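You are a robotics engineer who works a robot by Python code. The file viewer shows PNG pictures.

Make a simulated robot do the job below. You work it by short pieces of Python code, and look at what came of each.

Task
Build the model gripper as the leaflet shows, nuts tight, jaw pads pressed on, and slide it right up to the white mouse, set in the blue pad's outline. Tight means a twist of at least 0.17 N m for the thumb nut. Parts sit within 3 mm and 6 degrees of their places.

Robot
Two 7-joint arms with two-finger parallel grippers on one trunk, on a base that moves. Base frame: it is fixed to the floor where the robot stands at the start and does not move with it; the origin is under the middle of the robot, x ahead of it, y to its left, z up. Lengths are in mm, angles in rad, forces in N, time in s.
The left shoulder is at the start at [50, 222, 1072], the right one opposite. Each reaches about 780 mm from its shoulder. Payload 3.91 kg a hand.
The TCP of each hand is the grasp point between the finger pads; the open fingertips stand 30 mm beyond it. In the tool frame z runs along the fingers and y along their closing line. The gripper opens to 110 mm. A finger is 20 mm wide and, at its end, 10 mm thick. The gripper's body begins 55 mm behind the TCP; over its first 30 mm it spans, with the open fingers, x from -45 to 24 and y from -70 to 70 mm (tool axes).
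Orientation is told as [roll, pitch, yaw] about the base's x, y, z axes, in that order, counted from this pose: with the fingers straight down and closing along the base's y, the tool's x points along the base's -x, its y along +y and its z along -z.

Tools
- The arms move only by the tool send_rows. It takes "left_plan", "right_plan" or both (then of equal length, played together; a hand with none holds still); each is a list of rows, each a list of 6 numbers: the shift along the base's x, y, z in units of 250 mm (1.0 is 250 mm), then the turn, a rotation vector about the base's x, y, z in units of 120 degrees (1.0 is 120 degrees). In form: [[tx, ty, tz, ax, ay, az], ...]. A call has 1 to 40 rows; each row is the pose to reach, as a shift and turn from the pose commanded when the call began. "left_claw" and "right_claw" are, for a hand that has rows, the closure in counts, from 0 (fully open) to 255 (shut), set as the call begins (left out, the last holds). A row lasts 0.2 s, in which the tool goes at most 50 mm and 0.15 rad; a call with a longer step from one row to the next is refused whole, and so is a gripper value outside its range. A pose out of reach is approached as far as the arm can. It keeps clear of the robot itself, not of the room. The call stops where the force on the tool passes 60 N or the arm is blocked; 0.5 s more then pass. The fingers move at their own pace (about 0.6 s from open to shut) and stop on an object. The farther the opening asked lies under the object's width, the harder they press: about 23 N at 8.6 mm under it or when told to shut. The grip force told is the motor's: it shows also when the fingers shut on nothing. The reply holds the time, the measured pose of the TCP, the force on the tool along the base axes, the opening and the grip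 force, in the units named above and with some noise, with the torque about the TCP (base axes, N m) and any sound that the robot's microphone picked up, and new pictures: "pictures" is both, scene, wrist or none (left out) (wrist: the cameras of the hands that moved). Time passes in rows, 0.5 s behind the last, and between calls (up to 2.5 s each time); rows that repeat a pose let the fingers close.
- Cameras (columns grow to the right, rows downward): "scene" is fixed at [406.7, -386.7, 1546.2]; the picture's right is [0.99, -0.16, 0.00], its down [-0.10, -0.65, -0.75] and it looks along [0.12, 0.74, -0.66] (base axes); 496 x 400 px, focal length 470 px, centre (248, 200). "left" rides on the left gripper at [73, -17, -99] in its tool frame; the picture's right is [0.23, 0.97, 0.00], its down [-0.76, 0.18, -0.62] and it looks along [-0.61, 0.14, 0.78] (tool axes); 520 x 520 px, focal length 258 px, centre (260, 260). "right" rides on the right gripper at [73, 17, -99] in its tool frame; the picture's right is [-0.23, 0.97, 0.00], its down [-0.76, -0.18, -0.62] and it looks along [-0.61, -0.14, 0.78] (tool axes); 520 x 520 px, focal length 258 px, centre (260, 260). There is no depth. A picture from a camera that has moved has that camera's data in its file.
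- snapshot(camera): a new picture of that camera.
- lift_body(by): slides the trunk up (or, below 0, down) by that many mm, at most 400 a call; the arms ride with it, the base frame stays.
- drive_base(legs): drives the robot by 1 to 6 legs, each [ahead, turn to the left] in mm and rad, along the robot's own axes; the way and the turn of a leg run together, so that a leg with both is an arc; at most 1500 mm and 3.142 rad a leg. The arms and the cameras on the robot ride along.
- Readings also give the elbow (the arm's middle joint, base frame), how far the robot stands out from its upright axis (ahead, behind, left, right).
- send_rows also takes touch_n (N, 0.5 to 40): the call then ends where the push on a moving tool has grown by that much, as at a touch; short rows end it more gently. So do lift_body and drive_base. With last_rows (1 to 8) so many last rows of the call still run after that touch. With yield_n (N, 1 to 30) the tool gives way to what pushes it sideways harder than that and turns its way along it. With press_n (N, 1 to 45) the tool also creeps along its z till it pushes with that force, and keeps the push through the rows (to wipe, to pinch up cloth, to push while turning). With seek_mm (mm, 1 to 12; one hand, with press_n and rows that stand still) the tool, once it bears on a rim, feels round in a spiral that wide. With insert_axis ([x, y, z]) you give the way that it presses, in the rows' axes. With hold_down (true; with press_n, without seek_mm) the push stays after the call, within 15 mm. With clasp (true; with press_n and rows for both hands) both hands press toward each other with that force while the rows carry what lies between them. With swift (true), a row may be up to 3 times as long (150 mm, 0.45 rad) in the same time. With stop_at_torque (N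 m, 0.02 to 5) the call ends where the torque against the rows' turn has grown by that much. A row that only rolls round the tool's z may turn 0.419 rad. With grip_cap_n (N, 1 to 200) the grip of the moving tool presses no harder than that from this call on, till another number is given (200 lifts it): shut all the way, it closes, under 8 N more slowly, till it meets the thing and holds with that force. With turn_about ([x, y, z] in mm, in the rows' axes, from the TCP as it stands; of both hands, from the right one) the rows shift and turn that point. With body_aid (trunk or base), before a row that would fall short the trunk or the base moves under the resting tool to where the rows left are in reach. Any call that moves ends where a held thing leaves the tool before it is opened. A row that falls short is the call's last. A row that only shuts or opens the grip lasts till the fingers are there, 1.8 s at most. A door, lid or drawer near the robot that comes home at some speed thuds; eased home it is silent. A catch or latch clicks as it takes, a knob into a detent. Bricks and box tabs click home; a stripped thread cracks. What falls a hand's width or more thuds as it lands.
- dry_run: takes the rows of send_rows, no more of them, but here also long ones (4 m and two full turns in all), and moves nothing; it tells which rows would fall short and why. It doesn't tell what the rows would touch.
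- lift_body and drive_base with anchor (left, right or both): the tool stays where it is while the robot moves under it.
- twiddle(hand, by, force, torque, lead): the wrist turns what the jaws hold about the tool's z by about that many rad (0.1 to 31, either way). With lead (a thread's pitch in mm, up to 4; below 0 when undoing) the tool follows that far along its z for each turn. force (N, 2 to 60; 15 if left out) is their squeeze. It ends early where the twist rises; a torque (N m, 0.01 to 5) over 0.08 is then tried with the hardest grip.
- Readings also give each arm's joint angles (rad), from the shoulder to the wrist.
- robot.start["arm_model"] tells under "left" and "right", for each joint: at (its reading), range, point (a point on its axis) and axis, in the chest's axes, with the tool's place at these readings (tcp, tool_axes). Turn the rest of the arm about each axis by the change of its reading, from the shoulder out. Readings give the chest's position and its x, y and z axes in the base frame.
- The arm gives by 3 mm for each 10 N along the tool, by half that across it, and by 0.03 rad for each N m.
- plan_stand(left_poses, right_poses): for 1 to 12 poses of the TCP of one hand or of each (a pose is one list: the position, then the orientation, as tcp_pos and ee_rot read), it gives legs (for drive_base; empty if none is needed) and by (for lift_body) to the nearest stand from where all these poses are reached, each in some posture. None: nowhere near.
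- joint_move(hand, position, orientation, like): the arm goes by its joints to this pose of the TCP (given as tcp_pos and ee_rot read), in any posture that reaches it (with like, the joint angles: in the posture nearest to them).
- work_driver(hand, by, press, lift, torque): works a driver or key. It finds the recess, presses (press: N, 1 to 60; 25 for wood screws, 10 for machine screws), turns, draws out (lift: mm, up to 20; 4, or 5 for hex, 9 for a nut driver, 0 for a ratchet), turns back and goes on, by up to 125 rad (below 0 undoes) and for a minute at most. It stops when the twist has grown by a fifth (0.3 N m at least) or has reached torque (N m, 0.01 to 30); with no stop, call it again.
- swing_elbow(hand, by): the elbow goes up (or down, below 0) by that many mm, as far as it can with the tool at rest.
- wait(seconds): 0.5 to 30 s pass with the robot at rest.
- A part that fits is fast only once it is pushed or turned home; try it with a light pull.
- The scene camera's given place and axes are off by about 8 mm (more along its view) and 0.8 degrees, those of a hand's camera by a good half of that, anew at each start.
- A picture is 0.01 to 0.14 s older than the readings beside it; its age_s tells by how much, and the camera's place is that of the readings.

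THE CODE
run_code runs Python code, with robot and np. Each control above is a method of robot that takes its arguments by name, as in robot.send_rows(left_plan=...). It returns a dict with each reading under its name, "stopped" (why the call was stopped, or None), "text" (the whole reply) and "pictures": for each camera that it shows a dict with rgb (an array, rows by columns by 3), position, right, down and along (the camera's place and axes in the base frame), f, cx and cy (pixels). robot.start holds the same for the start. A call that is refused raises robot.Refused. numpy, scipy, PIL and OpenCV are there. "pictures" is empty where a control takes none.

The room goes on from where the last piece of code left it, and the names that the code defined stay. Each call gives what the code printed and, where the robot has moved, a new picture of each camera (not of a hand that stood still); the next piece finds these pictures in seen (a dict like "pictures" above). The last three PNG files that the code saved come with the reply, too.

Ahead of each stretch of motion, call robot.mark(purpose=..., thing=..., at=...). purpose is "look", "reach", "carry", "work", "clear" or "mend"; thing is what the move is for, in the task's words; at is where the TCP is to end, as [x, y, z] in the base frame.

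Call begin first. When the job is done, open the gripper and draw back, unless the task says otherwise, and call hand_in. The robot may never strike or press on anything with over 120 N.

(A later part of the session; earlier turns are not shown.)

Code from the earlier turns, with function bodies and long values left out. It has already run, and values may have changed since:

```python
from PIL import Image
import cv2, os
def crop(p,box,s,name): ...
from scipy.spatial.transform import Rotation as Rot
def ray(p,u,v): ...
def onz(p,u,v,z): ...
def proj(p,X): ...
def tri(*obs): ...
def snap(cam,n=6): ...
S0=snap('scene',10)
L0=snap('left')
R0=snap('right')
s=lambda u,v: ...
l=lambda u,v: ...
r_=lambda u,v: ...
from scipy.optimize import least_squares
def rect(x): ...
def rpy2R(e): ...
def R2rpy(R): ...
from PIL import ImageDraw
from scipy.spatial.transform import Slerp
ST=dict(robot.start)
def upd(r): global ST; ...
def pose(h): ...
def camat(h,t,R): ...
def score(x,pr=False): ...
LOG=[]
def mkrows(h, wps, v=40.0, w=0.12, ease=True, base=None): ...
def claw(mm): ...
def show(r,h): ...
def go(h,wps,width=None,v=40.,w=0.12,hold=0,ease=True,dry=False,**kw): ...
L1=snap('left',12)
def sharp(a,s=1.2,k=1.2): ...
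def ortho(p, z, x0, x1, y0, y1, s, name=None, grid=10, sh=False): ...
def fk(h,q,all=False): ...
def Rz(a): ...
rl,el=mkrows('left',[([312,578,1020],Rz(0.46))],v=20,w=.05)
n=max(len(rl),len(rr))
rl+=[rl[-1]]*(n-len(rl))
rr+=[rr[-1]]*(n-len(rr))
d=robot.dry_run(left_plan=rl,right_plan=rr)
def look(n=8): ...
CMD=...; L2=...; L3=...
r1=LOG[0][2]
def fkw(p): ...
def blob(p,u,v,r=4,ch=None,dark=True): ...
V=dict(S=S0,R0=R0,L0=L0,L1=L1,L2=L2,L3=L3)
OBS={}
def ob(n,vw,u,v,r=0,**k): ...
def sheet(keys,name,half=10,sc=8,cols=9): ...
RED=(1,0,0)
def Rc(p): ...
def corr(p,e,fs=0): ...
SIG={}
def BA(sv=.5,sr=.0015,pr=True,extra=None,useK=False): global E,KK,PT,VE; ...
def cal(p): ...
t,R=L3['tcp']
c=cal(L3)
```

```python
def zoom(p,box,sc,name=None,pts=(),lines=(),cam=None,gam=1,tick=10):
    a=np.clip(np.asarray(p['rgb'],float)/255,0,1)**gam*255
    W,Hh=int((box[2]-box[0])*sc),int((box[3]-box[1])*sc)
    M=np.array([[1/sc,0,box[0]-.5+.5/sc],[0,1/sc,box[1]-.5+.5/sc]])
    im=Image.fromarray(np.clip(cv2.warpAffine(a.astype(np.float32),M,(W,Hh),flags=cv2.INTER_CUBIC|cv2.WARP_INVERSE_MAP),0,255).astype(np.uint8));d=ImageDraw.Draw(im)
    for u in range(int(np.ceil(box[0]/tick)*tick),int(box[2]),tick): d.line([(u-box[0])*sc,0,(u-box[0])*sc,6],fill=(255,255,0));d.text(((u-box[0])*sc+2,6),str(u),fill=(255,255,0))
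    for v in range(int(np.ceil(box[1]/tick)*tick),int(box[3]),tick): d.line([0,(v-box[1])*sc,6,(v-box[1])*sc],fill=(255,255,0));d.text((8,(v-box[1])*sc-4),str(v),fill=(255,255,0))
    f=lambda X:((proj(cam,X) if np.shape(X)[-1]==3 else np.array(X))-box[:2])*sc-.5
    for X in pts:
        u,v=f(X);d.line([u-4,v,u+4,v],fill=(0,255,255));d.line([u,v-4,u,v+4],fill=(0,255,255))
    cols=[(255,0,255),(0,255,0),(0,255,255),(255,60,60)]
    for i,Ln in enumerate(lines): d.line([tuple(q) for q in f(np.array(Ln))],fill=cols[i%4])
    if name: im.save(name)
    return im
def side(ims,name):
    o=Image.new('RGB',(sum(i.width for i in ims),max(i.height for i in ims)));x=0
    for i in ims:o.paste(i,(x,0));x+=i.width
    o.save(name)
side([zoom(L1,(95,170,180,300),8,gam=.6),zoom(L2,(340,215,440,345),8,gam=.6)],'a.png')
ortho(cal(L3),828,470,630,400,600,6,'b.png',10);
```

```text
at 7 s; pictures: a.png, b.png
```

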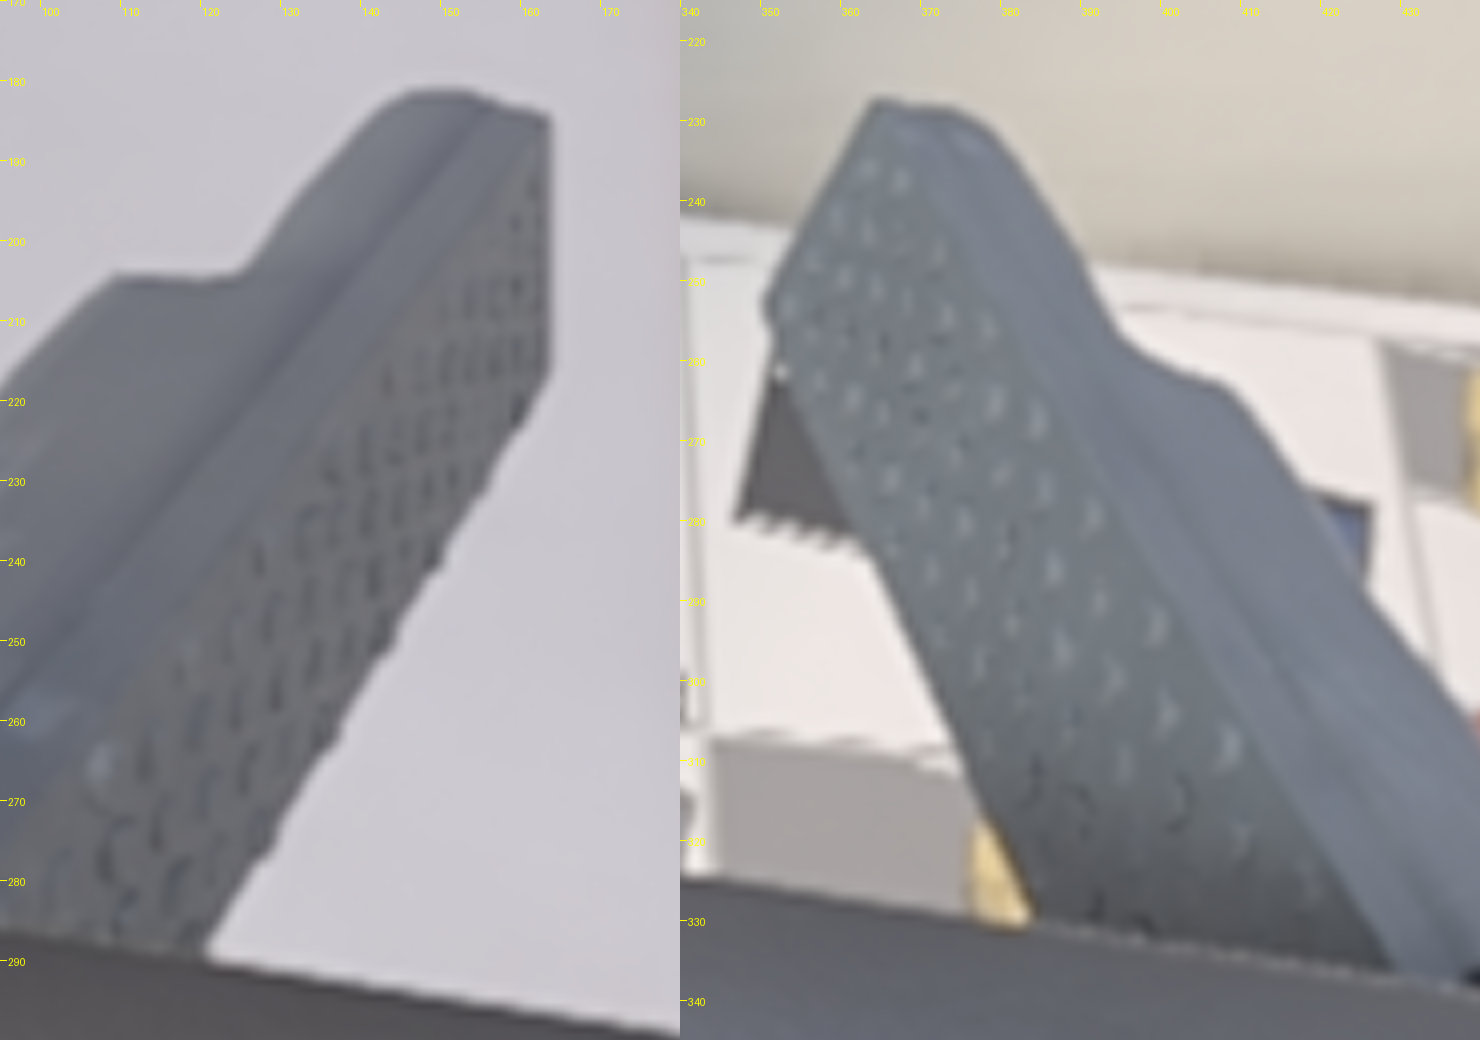

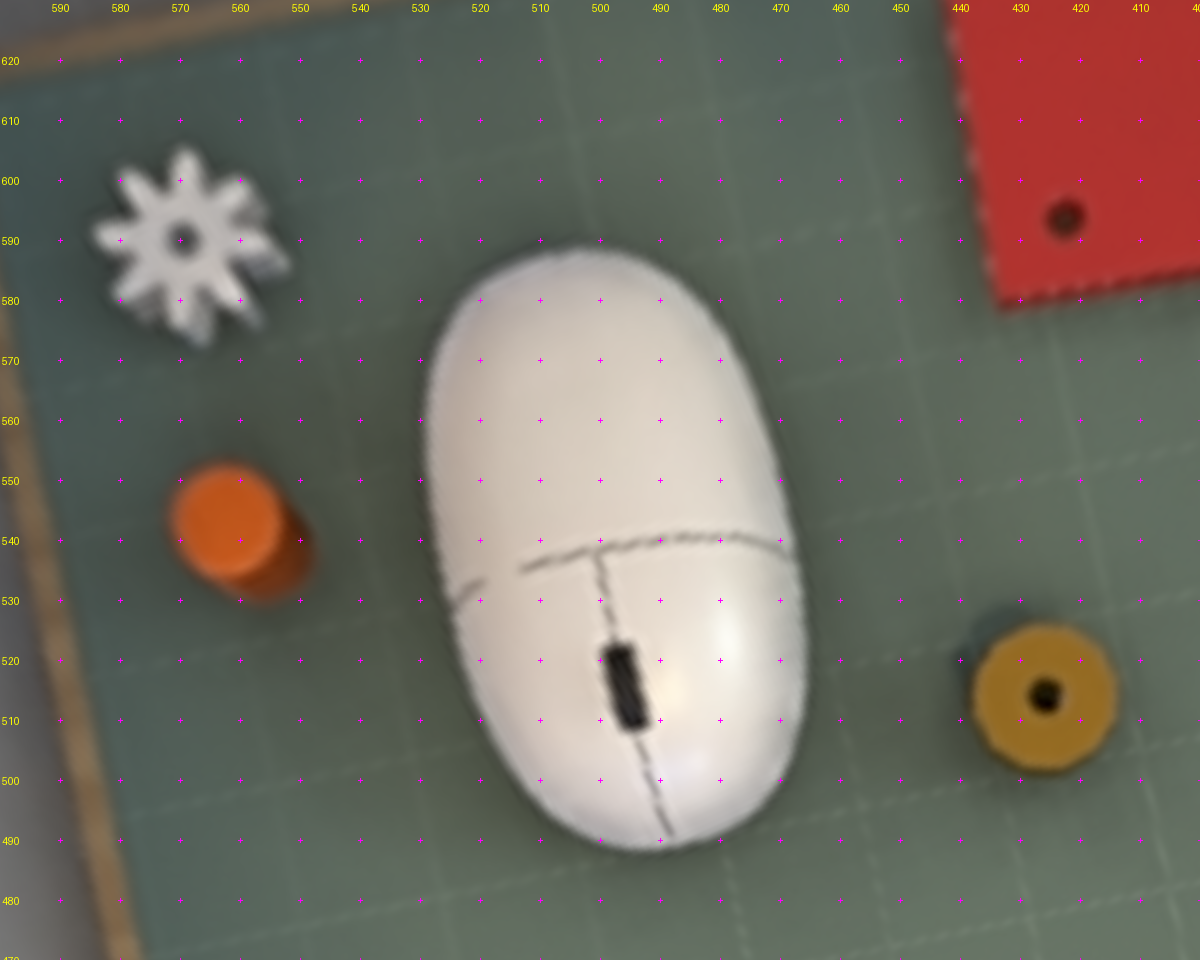

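```python
def meanCT():
    Ls=[V[v] for v in V if v[0]=='L'];ts=[];Rs=[]
    for p in Ls:
        for t,R in (p['tcp'],):
            ts.append(R.T@(p['position']-t));Rs.append(R.T@Rc(p))
    return np.mean(ts,0),Rot.from_matrix(np.array(Rs)).mean().as_matrix()
ct,cR=meanCT();print(ct,cR.T*100)
GIV=dict(position=ct,right=cR[:,0],down=cR[:,1],along=cR[:,2],f=258.1,cx=260.,cy=260.)
tipuv=np.array([[163.8,184.3],[163.8,217.0],[364,227.],[350,253.]])
def tipX(a=10,b=55):return np.array([[a,-b,30],[-a,-b,30],[a,b,30],[-a,b,30]])
f=least_squares(lambda x:(proj(corr(GIV,np.r_[x[:3],E['L'][3:]]),tipX(x[3]))-tipuv).ravel(),[0,0,0,10]);print(f.x,f.fun,corr(GIV,np.r_[f.x[:3],E['L'][3:]])['position'])
def ex(P_,E_): return ((proj(corr(GIV,E_['L']),tipX(9.7))-tipuv)/1.2).ravel()
BA(sv=.3,sr=.001,extra=ex,pr=2)
```

```text
[ 74.34 -15.22 -99.25] [[ 22.74  97.38   0.01]
 [-76.16  17.79 -62.31]
 [-60.68  14.16  78.21]]
[-3.9  -0.27  4.85  9.45] [-0.11  0.26  0.08 -0.13  0.3  -0.15 -0.29 -0.  ] [ 70.71 -18.39 -95.29]
cost 16.023406680062116 n 52 rms 0.22228241394206966 K [0. 0.]
S [  6.36   1.37 -10.02] [-0.24  0.71 -0.25]
R [-0.31 -4.01 -5.08] [0.26 0.12 0.16]
L [-3.51  0.16  4.  ] [-0.01 -0.55  0.16]
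L sd [0.53 0.49 0.83] [0.14 0.14 0.1 ]
L0 [0.04 0.05 0.11] [-0.04  0.01 -0.01]
L1 [-0.13 -0.2  -0.07] [ 0.07 -0.05  0.01]
L2 [-0.03  0.13 -0.05] [-0.    0.04  0.  ]
L3 [0.13 0.03 0.02] [-0.03 -0.01  0.01]
blueFF [553.73  14.08 825.12] [1.57 1.48 2.36]
blueFN [432.07 -10.76 823.51] [1.28 1.32 1.86]
greyH [612.67  37.79 819.16] [1.71 1.51 2.46]
leafBR [426.29 636.31 801.26] [0.95 0.84 1.39]
matFL [294.08 544.13 808.86] [1.14 1.11 3.75]
matFR [626.25 614.69 807.13] [2.07 1.57 2.71]
nutA [515.61 424.06 823.57] [0.87 0.7  1.28]
nutB [568.61 255.64 824.43] [1.   0.92 1.37]
padA [545.23 560.87 822.9 ] [1.05 0.84 1.44]
padB [628.25 258.68 825.8 ] [1.18 1.01 1.52]
pinion [595.78 571.01 816.8 ] [1.12 0.88 1.44]
redH1 [599.91 420.1  814.77] [1.12 0.83 1.5 ]
redH3 [643.7  378.21 814.94] [2.13 1.38 2.16]
yelBF [476.95 347.64 828.63] [1.01 0.9  1.75]
yelBN [372.1  326.15 829.47] [1.02 0.88 1.68]
yelFN [394.55 217.75 829.92] [1.07 0.88 1.64]
bad [(('matFR', 'S'), array([-1.07,  0.36]))]
at 7 s; pictures: none, as the robot has not moved
```

```python
from scipy.spatial import ConvexHull
def calS(p): return corr(p,E['S'])
def contour(p,box,fun,thr,sc=6,seed=None):
    a=np.asarray(p['rgb'],np.float32);W,Hh=int((box[2]-box[0])*sc),int((box[3]-box[1])*sc)
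    M=np.array([[1/sc,0,box[0]-.5+.5/sc],[0,1/sc,box[1]-.5+.5/sc]])
    g=fun(cv2.warpAffine(a,M,(W,Hh),flags=cv2.INTER_CUBIC|cv2.WARP_INVERSE_MAP))
    cs,_=cv2.findContours((g>thr).astype(np.uint8),cv2.RETR_EXTERNAL,cv2.CHAIN_APPROX_NONE)
    c=max(cs,key=cv2.contourArea)[:,0,:]
    return (c+.5)/sc+box[:2]
fr=lambda a:a[...,0]
cm=[(cal(L3),contour(L3,(238,122,306,222),fr,135),(238,122,306,222)),(cal(L1),contour(L1,(5,0,90,102),fr,125),(5,0,90,102)),(calS(S0),contour(S0,(212,165,262,197),lambda a:a[...,2],108),(212,165,262,197))]
ZM=811.7
th=np.linspace(0,2*np.pi,72,endpoint=False);dirs=np.stack([np.cos(th),np.sin(th)],1)
def mouseX(x,z0=None):
    cx,cy,yaw,a,b,n,zc,h,m,sk=x
    T,Ph=np.meshgrid(np.linspace(0,2*np.pi,120),np.linspace(0,np.pi/2,25));sp=lambda v,e:np.sign(v)*np.abs(v)**(2/e)
    X=a*sp(np.cos(T),n)*sp(np.cos(Ph),m);Y=b*sp(np.sin(T),n)*sp(np.cos(Ph),m);Z=zc+(h-zc)*sp(np.sin(Ph),m)*(1+sk*X/a)
    Q=np.stack([X,Y,Z],-1).reshape(-1,3)
    return Q@Rot.from_euler('z',yaw).as_matrix().T+[cx,cy,ZM if z0 is None else z0]
def mres(x):
    Q=mouseX(x);return np.concatenate([(proj(c,Q)@dirs.T).max(0)-(k@dirs.T).max(0) for c,k,_ in cm])
fm=least_squares(mres,[540,495,.2,50,29,2.4,6,32,2.2,0.1],loss='soft_l1',f_scale=.5);print(fm.x,np.std(fm.fun))
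ims=[]
for c,k,b in cm:
    q=proj(c,mouseX(fm.x));hh=q[ConvexHull(q).vertices];ims.append(zoom(c,b,7,lines=[k,np.r_[hh,hh[:1]]]))
side(ims,'a.png')
print('wheel',tri((cal(L3),841/3,474/3),(cal(L1),520-1463/3,340-908/3),(calS(S0),140+342/4,140+148/4),(cal(L0),1066/3.5,170+455/3.5)))
print('T',tri((cal(L3),826/3,536/3),(cal(L1),520-1448/3,340-845/3)))
ortho(calS(S0),824,340,720,-40,380,3,'b.png',20);
```

```text
[541.27 496.38   0.18  49.68  29.11   2.45   3.61  34.78   2.36   0.01] 0.813365477212878
wheel (array([513.06, 491.02, 840.98]), [1.0, 1.4, 0.1, 0.5])
T (array([532.89, 495.12, 846.53]), [1.1, 1.1])
at 7 s; pictures: a.png, b.png
```

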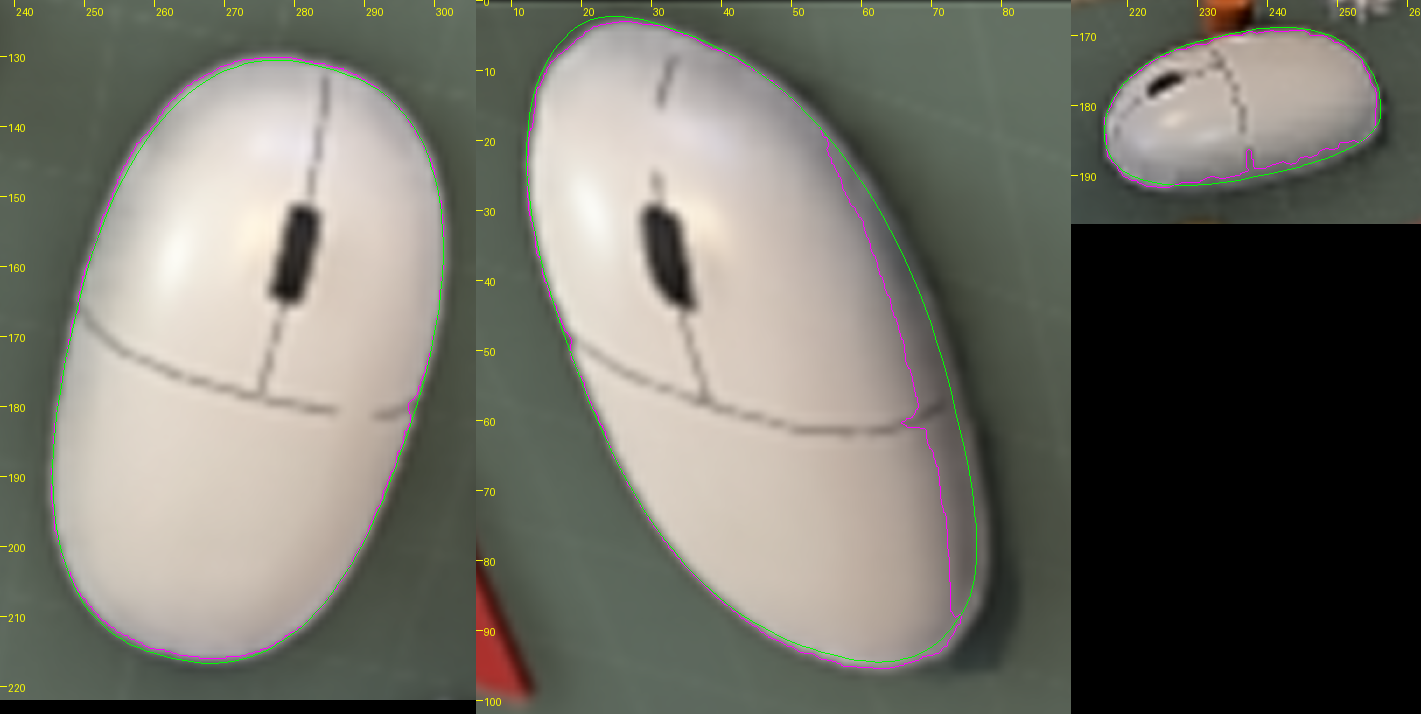

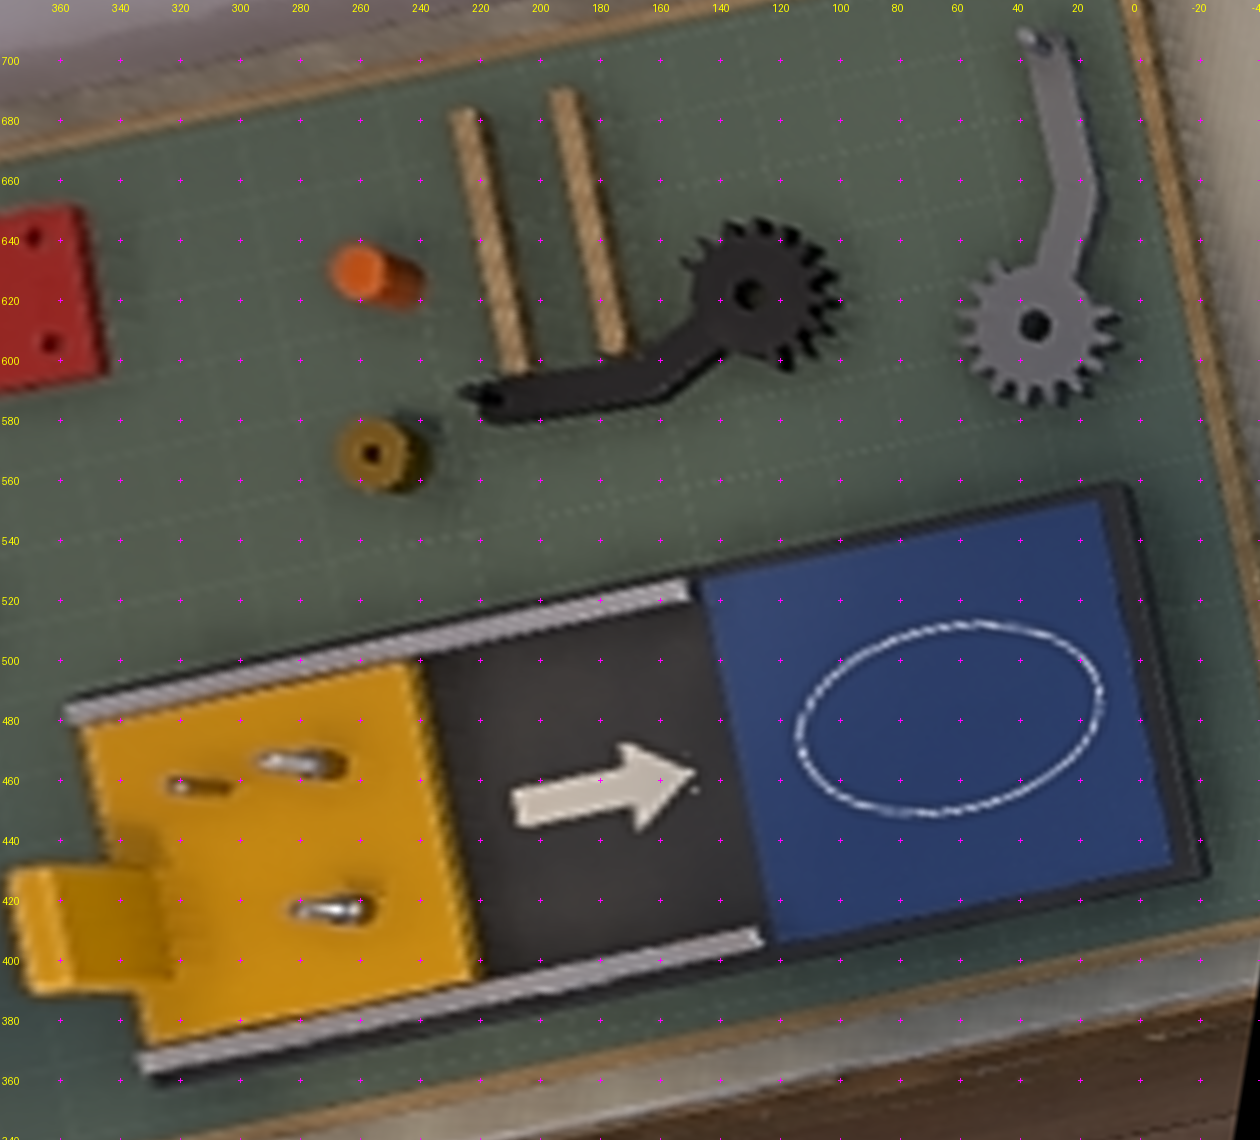

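```python
robot.mark(purpose='reach',thing='white mouse',at=[541,496,843])
r=go('left',[([541,496,885],Rz(0.18))],width=73,v=35)
L4=V['L4']=look()
def toolpose(p):
    R=Rc(p)@cR.T;return p['position']-R@ct,R
print(toolpose(L4)[0],R2rpy(toolpose(L4)[1])*1000)
c=cal(L4);q=proj(c,mouseX(fm.x));hh=q[ConvexHull(q).vertices]
zoom(c,(20,60,420,340),3.5,'a.png',pts=[PT[k] for k in('nutA','padA','pinion','redH1')],lines=[np.r_[hh,hh[:1]]],cam=c,tick=20);
```

```text
t 8.9 stop: None | pos [541.2, 496.1, 885.6] rot [0.0, 0.004, 0.182] F [1.0, 1.2, 0.1] T [-0.03, 0.01, -0.03] w 72.9 gf 0.2
   extra {"left joints allow a turn about the tool's z of": [3.142, -2.793]}
[541.98 494.2  883.9 ] [  0.83   3.61 178.52]
at 9 s; pictures: scene, left, a.png
```

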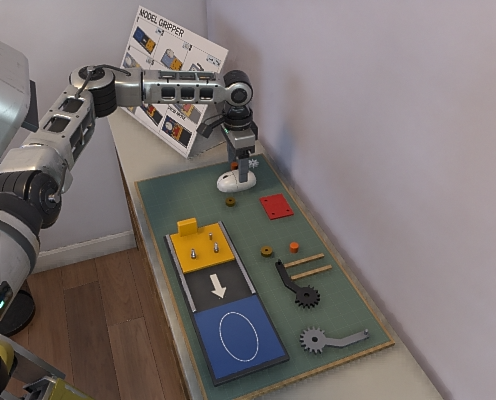

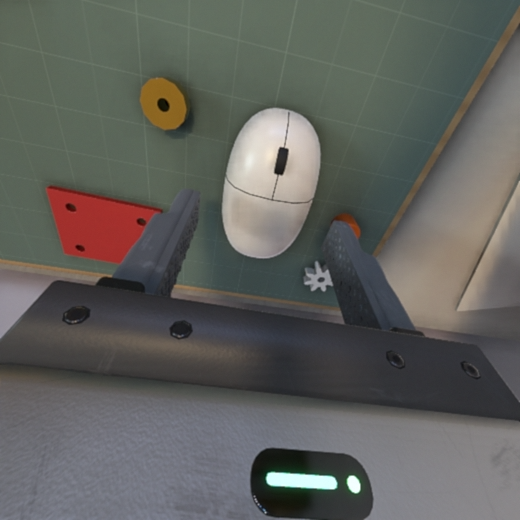

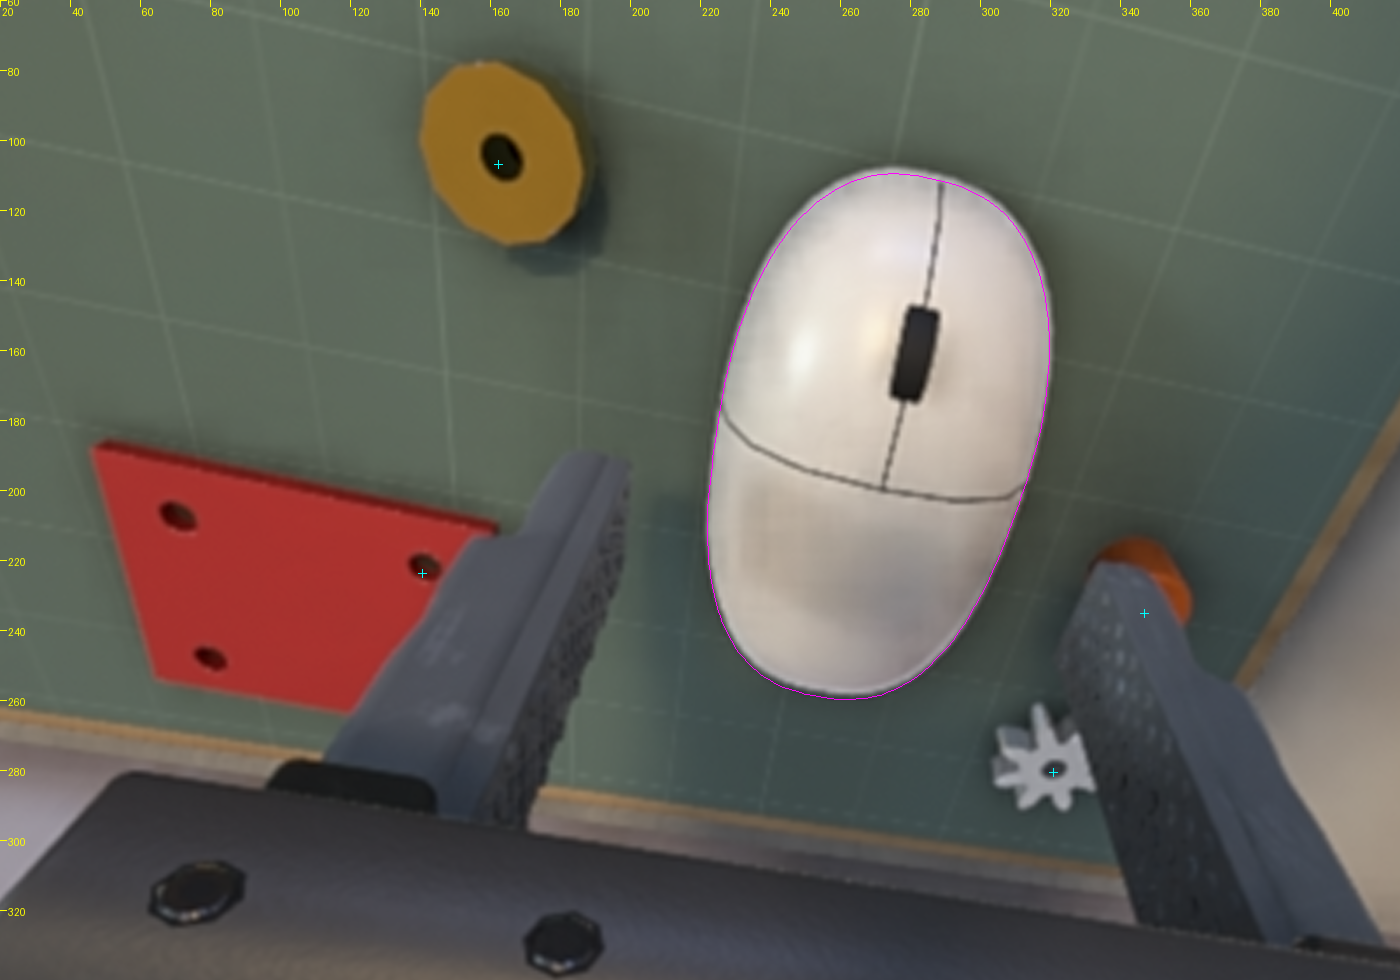

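```python
ob('nutA','L4',163.3,104.7,9,ch=RED);ob('pinion','L4',321,279.6,5);ob('redH1','L4',141,221.7,6,ch=RED);ob('redH3','L4',80,248,7,ch=RED);ob('redH2','L4',70.7,207.3,8,ch=RED);ob('redH2','S',140+532/4,140+294/4,2.5,ch=RED)
r=go('left',[([540.8,496,849],Rz(0.18))],v=20)
L5=V['L5']=look()
def touch(dz,n=3,back=None,step=1.5,**kw):
    t0,R0_=CMD['left'];k=int(np.ceil(abs(dz)/step))
    rows=[[0,0,dz*(i+1)/k/250,0,0,0] for i in range(k)]
    if back is not None: rows.append([0,0,(dz+back)/250,0,0,0]);kw['last_rows']=1
    r=upd(robot.send_rows(left_plan=rows,touch_n=n,**kw));show(r,'left');LOG.append(('left',None,r))
    CMD['left']=(np.r_[t0[:2],r['left_tcp_pos'][2]],R0_) if r['stopped'] else (t0+[0,0,dz+(back or 0)],R0_)
    return r
r=touch(-10,3,step=1.0)
print(r['text'][:600])
L6=V['L6']=look();print(toolpose(L5)[0],toolpose(L6)[0],fkw(L5)[0],fkw(L6)[0])
```

```text
t 10.2 stop: None | pos [541.2, 495.0, 848.1] rot [0.0, 0.002, 0.182] F [-0.1, -0.8, -0.6] T [-0.04, 0.0, -0.02] w 72.9 gf 0.2
   extra {"left joints allow a turn about the tool's z of": [3.142, -2.793]}
t 12.8 stop: stopped in row 10 (left hand): the force on the tool changed by as much as was asked; the commanded pose now lies on the row's line, as far along as the tool got | pos [541.4, 496.1, 842.4] rot [0.0, 0.002, 0.182] F [-0.5, 0.4, -0.3] T [0.02, -0.03, 0.0] w 72.9 gf 0.1
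   extra {"left joints allow a turn about the tool's z of": [3.142, -2.793], 'stopped in row 10 (left hand)': "the force on the tool changed by as much as was asked; the commanded pose now lies on the row's line, as far along as the tool got"}
time_s: 12.8
left_tcp_pos: [541.4, 496.1, 842.4]
left_ee_rot: [0.0, 0.002, 0.182]
left_ft_force: [-0.5, 0.4, -0.3]
left_ft_torque: [0.02, -0.03, 0.0]
left_width: 72.9
left_finger_force: 0.1
left_joint angles: [0.161, 1.628, -0.372, 1.339, 1.677, -1.382, 0.185]
left_elbow: [258.0, 477.3, 1085.4]
right_tcp_pos: [300.8, -382.4, 1080.5]
right_ee_rot: [0.001, 0.0, -0.262]
right_ft_force: [0.5, 0.1, 0.3]
right_ft_torque: [-0.02, -0.03, 0.0]
right_width: 109.9
right_finger_force: 0.1
right_joint angles: [2.138, 1.192, -1.517, 1.988, -1.112, 2.0, -2.238]
right_elbow: [85.1, -524.6, 1139.4]
left joints
[541.53 494.24 849.44] [541.83 494.64 841.11] [541.4  495.38 848.83] [541.05 495.54 841.27]
at 13 s; pictures: scene, left
```

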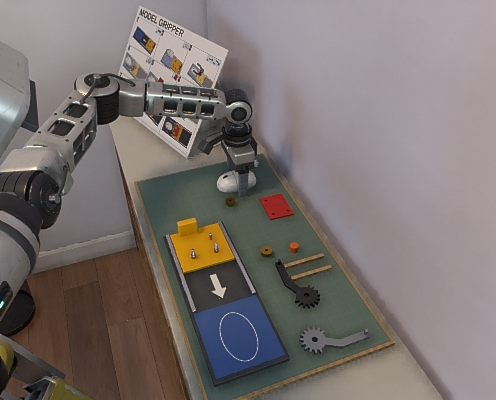

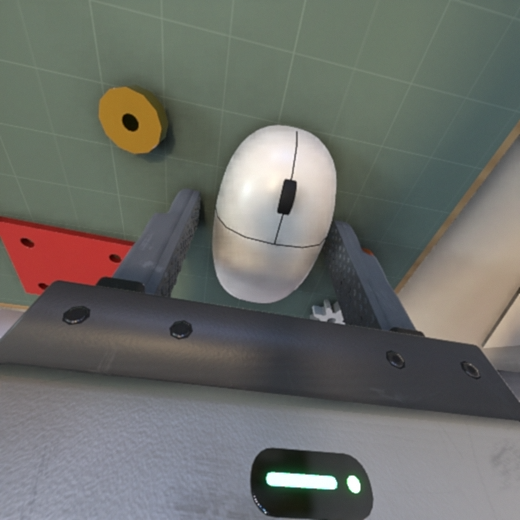

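```python
def show(r,h):
    print('t',r.get('time_s'),'stop:',r['stopped'],'| pos',r[h+'_tcp_pos'],'rot',r[h+'_ee_rot'],'F',r[h+'_ft_force'],'T',r[h+'_ft_torque'],'w',r[h+'_width'],'gf',r[h+'_finger_force'])
    known=set(robot.start.keys())
    ex_={k:v for k,v in r.items() if k not in known and 'joints allow' not in k and not k.startswith('stopped')}
    if ex_: print('   extra',ex_)
    for ln in r['text'].split('\n'):
        if ln.split(':')[0] not in r: print('   >>',ln)
CMD['left']=(np.array([540.8,496,841.3]),Rz(.18))
r=go('left',[([540.8,496,842.5],None)],width=48,hold=2)
L7=V['L7']=look()
for v in('L5','L6','L7'):
    c=cal(V[v])
    for n,rr_ in(('nutA',12),('redH1',7),('redH2',9)):
        X=PT[n] if n in PT else tri((cal(L4),*OBS[(n,'L4')]),(calS(S0),*OBS[(n,'S')]))[0]
        ob(n,v,*proj(c,X),rr_,ch=RED)
for k in OBS:
    if k[0].startswith('redH'):SIG[k]=.7
sheet([k for k in OBS if k[1] in('L4','L5','L6','L7')],'b.png',half=16,sc=5)
BA(sv=.7,sr=.0015,extra=ex,pr=2)
for v in V:
    if v[0]=='L':
        p=V[v];tp=toolpose(p)[0];print(v,'BA',Rc(p)@VE[v][:3],'tcp',p['tcp'][0]-tp,'fk',fkw(p)[0]-tp,'cmd',p['cmd'][0]-tp)
side([zoom(L6,(180,110,370,310),4),zoom(L7,(180,110,370,310),4)],'a.png')
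```

```text
t 13.5 stop: None | pos [540.1, 496.0, 842.6] rot [0.0, 0.004, 0.182] F [-0.1, 0.6, 0.4] T [-0.01, 0.03, -0.01] w 56.8 gf 19.7
   extra {'left_mean force': [0.06, 0.04, 0.12], 'right_mean force': [-0.36, 0.05, 0.05]}
cost 17.648629137195613 n 67 rms 0.20645849761838625 K [0. 0.]
S [ 6.75  1.26 -8.66] [-0.25  0.68 -0.26]
R [ 0.03 -3.97 -4.57] [0.27 0.14 0.13]
L [-3.67  0.14  4.29] [ 0.03 -0.49  0.13]
L sd [0.46 0.46 0.84] [0.12 0.11 0.12]
L0 [0.11 0.09 0.34] [-0.04  0.01 -0.01]
L1 [-0.33 -0.49 -0.25] [ 0.07 -0.05  0.02]
L2 [ 0.01  0.19 -0.16] [0.   0.02 0.02]
L3 [ 0.11  0.16 -0.11] [-0.02 -0.    0.02]
L4 [0.56 0.18 0.62] [-0.03  0.   -0.05]
L5 [ 0.3   0.33 -0.62] [0.01 0.02 0.02]
L6 [ 0.21 -0.07  0.29] [-0.01  0.   -0.02]
L7 [-0.85 -0.36 -0.11] [ 0.02 -0.01  0.01]
blueFF [553.69  14.65 825.11] [1.57 1.55 2.29]
blueFN [432.18 -10.24 823.57] [1.32 1.43 1.8 ]
greyH [612.55  38.38 819.14] [1.69 1.56 2.38]
leafBR [426.   636.15 801.27] [0.79 0.78 1.46]
matFL [294.01 544.16 808.93] [1.12 1.14 3.79]
matFR [625.77 614.71 807.01] [2.01 1.43 2.69]
nutA [515.44 424.31 823.39] [0.68 0.53 1.18]
nutB [568.49 256.08 824.28] [0.92 0.84 1.3 ]
padA [544.86 560.92 822.83] [0.95 0.66 1.41]
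padB [628.07 259.15 825.58] [1.1  0.93 1.44]
pinion [595.45 571.07 816.61] [0.96 0.67 1.32]
redH1 [599.46 420.35 814.53] [1.13 0.63 1.38]
redH2 [607.07 372.65 814.78] [1.3  0.94 1.48]
redH3 [643.05 378.49 814.61] [1.55 0.95 1.69]
yelBF [476.88 347.89 828.52] [0.91 0.85 1.73]
yelBN [372.09 326.34 829.39] [0.96 0.88 1.66]
yelFN [394.58 218.01 829.91] [1.04 0.89 1.61]
bad [(('matFR', 'S'), array([-1.08,  0.36]))]
L0 BA [0.11 0.09 0.34] tcp [ 0.88 -1.32  0.35] fk [-0.44  0.01 -0.72] cmd [ 0.88 -1.32  0.35]
L1 BA [-0.33 -0.49 -0.25] tcp [-0.64  0.13 -0.43] fk [-1.26  0.87 -0.81] cmd [-0.04 -0.07 -1.43]
L2 BA [ 0.01  0.19 -0.16] tcp [-0.12 -0.21 -0.55] fk [-0.94  0.4  -1.16] cmd [ 0.28 -0.51  0.15]
L3 BA [ 0.11  0.16 -0.11] tcp [-0.22  1.16  0.43] fk [-0.27  1.13  0.39] cmd [-0.22  1.16  0.43]
L4 BA [0.56 0.18 0.62] tcp [-0.78  1.9   1.7 ] fk [-0.26  1.2   1.73] cmd [-0.98  1.8   1.1 ]
L5 BA [ 0.3   0.33 -0.62] tcp [-0.33  0.76 -1.34] fk [-0.13  1.14 -0.61] cmd [-0.73  1.76 -0.44]
L6 BA [ 0.21 -0.07  0.29] tcp [-0.43  1.46  1.29] fk [-0.78  0.9   0.16] cmd [-1.03  1.36  1.29]
L7 BA [-0.85 -0.36 -0.11] tcp [-2.24  0.99  0.56] fk [-1.3   0.43  0.88] cmd [-1.54  0.99  0.46]
at 14 s; pictures: scene, left, b.png, a.png
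```

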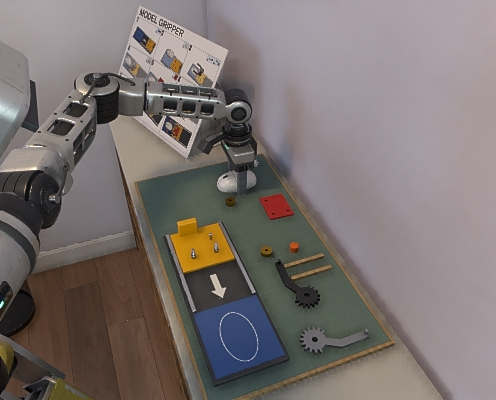

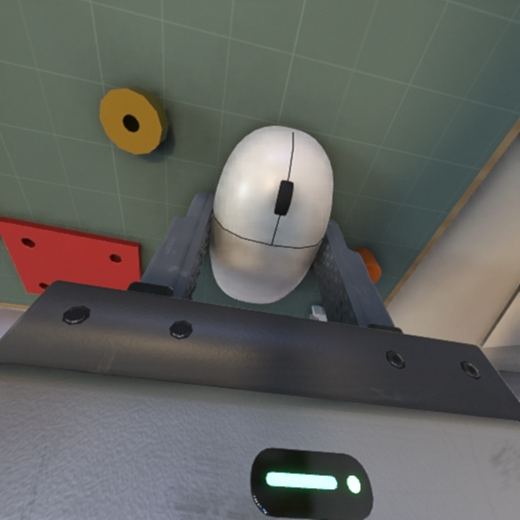

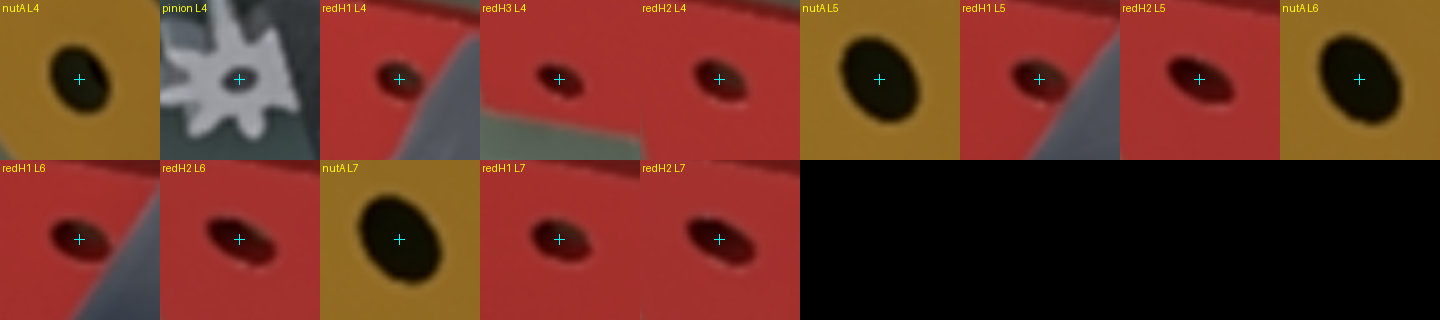

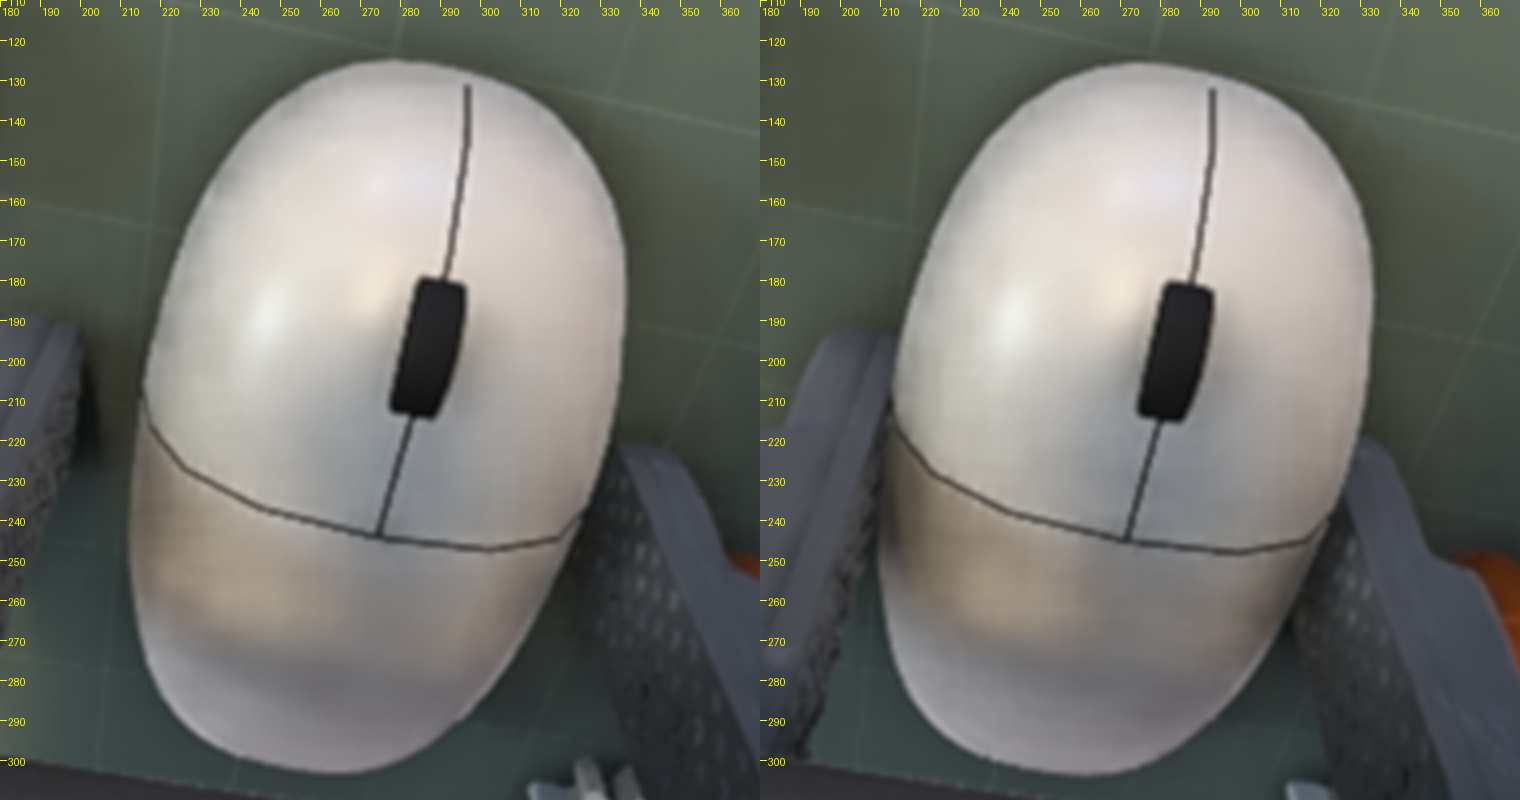

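```python
ct=np.array([73.3,-16.7,-99.2]);GIV['position']=ct
def fuse(p):
    if 'raw' not in p: p['raw']={k:p[k] for k in('position','right','down','along')}
    a=toolpose(p['raw']);b=p['tcp'];c=fkw(p)
    t=.28*a[0]+.28*b[0]+.44*c[0];R=Rot.from_matrix(np.array([a[1],b[1],c[1]])).mean(weights=[.3,.3,.4]).as_matrix()
    p['T']=(t,R);p['position']=t+R@ct;p['right'],p['down'],p['along']=(R@cR).T;return p
for v in V:
    if v[0]=='L':fuse(V[v])
_look=look
def look(name=None,n=8):
    p=fuse(_look(n))
    if name:V[name]=p
    print(name,'fused',p['T'][0],R2rpy(p['T'][1])*1000,'| cmd',p['cmd'][0],'fk-tcp',fkw(p)[0]-p['tcp'][0],'cam-tcp',toolpose(p['raw'])[0]-p['tcp'][0])
    return p
def arc(p1,R1,h0=25,h1=25,n=16,top=None):
    # smooth lift-over path (cubic bezier) from the commanded pose
    p0,R0_=CMD['left'];p1=np.array(p1,float);a=p0+[0,0,h0];b=p1+[0,0,h1];out=[]
    y0=R2rpy(R0_)[2]
    for u in np.linspace(0,1,n+1)[1:]:
        p=(1-u)**3*p0+3*u*(1-u)**2*a+3*u*u*(1-u)*b+u**3*p1;k=3*u*u-2*u**3
        if np.isscalar(R1): R=Rz(y0+k*(R1-y0))
        else: R=Slerp([0,1],Rot.from_matrix(np.array([R0_,R1])))(k).as_matrix()
        out.append((p,R))
    return out
TA=np.radians(11.6)
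wp=arc([481,63.5,890],TA+np.pi/2,h0=130,h1=20,n=30)
print([w_[0] for w_ in wp[::4]])
d=go('left',wp,dry=True)
if 'every row' in d['text']:
    robot.mark(purpose='carry',thing='white mouse',at=[481,63.5,855])
    go('left',wp);L8=look('L8');S2=snap('scene')
```

```text
[array([540.61, 494.59, 854.87]), array([536.37, 463.96, 892.55]), array([527.88, 402.58, 913.87]), array([516.84, 322.74, 922.18]), array([504.96, 236.76, 920.82]), array([493.92, 156.92, 913.13]), array([485.43,  95.54, 902.45]), array([481.19,  64.91, 892.13])]
16 every row is in reach
t 20.1 stop: None | pos [481.6, 63.3, 891.1] rot [0.001, -0.001, 1.775] F [-0.2, -0.5, -1.6] T [-0.01, -0.03, 0.01] w 56.8 gf 19.5
L8 fused [481.11  63.59 890.88] [   0.57   -0.13 1773.67] | cmd [481.   63.5 890. ] fk-tcp [-0.11  0.14 -0.4 ] cam-tcp [-1.58  0.81 -0.17]
at 20 s; pictures: scene, left
```

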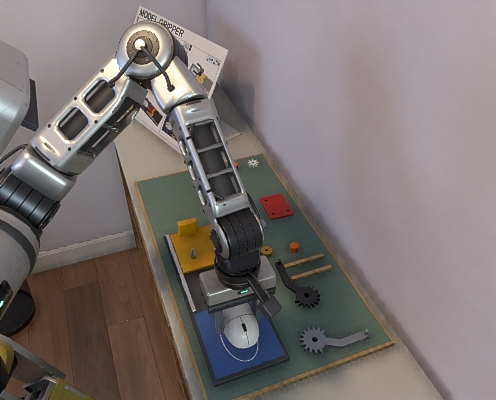

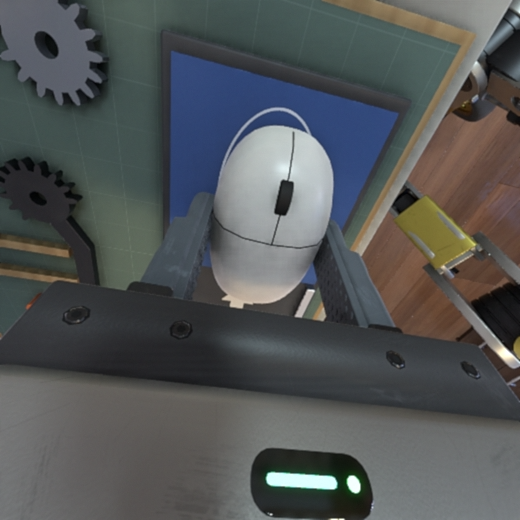

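```python
side([zoom(L8,(150,20,200,70),8,gam=.6),zoom(L8,(375,85,425,135),8,gam=.6),zoom(L8,(0,0,120,240),4,gam=.5)],'a.png')
# outline ellipse from the scene picture
def ridge(c,cen,yaw,a,b,z,ths,fun=lambda x:x[...,0],wid=5):
    out=[];g=fun(np.asarray(c['rgb'],np.float32));Rm=Rot.from_euler('z',yaw).as_matrix()
    for t in ths:
        s_=np.linspace(-wid,wid,41);Q=np.stack([(a+s_)*np.cos(t),(b+s_)*np.sin(t),0*s_],1)@Rm.T+[cen[0],cen[1],z]
        uv=(proj(c,Q)-.5).astype(np.float32);y=cv2.remap(g,uv[None,:,0],uv[None,:,1],cv2.INTER_CUBIC)[0]
        w=np.clip(y-(y.max()+y.min())/2,0,None);out.append((Q*w[:,None]).sum(0)/w.sum())
    return np.array(out)
def fitell(Q,x0,fix=None):
    def f(x):
        x=np.r_[x,x0[len(x):]];q=(Q[:,:2]-x[:2])@Rot.from_euler('z',x[2]).as_matrix()[:2,:2];return (np.hypot(q[:,0]/x[3],q[:,1]/x[4])-1)*40
    r=least_squares(f,x0[:fix]);return r.x,np.std(r.fun)
for c in (calS(S0),corr(R0,E['R'])):
    print(fitell(ridge(c,(481,63.5),TA+np.pi/2,52,31,824,np.linspace(0,6.28,60)),[481,63.5,TA+np.pi/2,52,31]))
```

```text
(array([480.36,  63.8 ,   1.77,  50.45,  30.37]), np.float64(0.26021776845500166))
(array([481.35,  63.42,   1.78,  50.72,  30.39]), np.float64(0.3013036751344609))
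at 20 s; pictures: a.png
```

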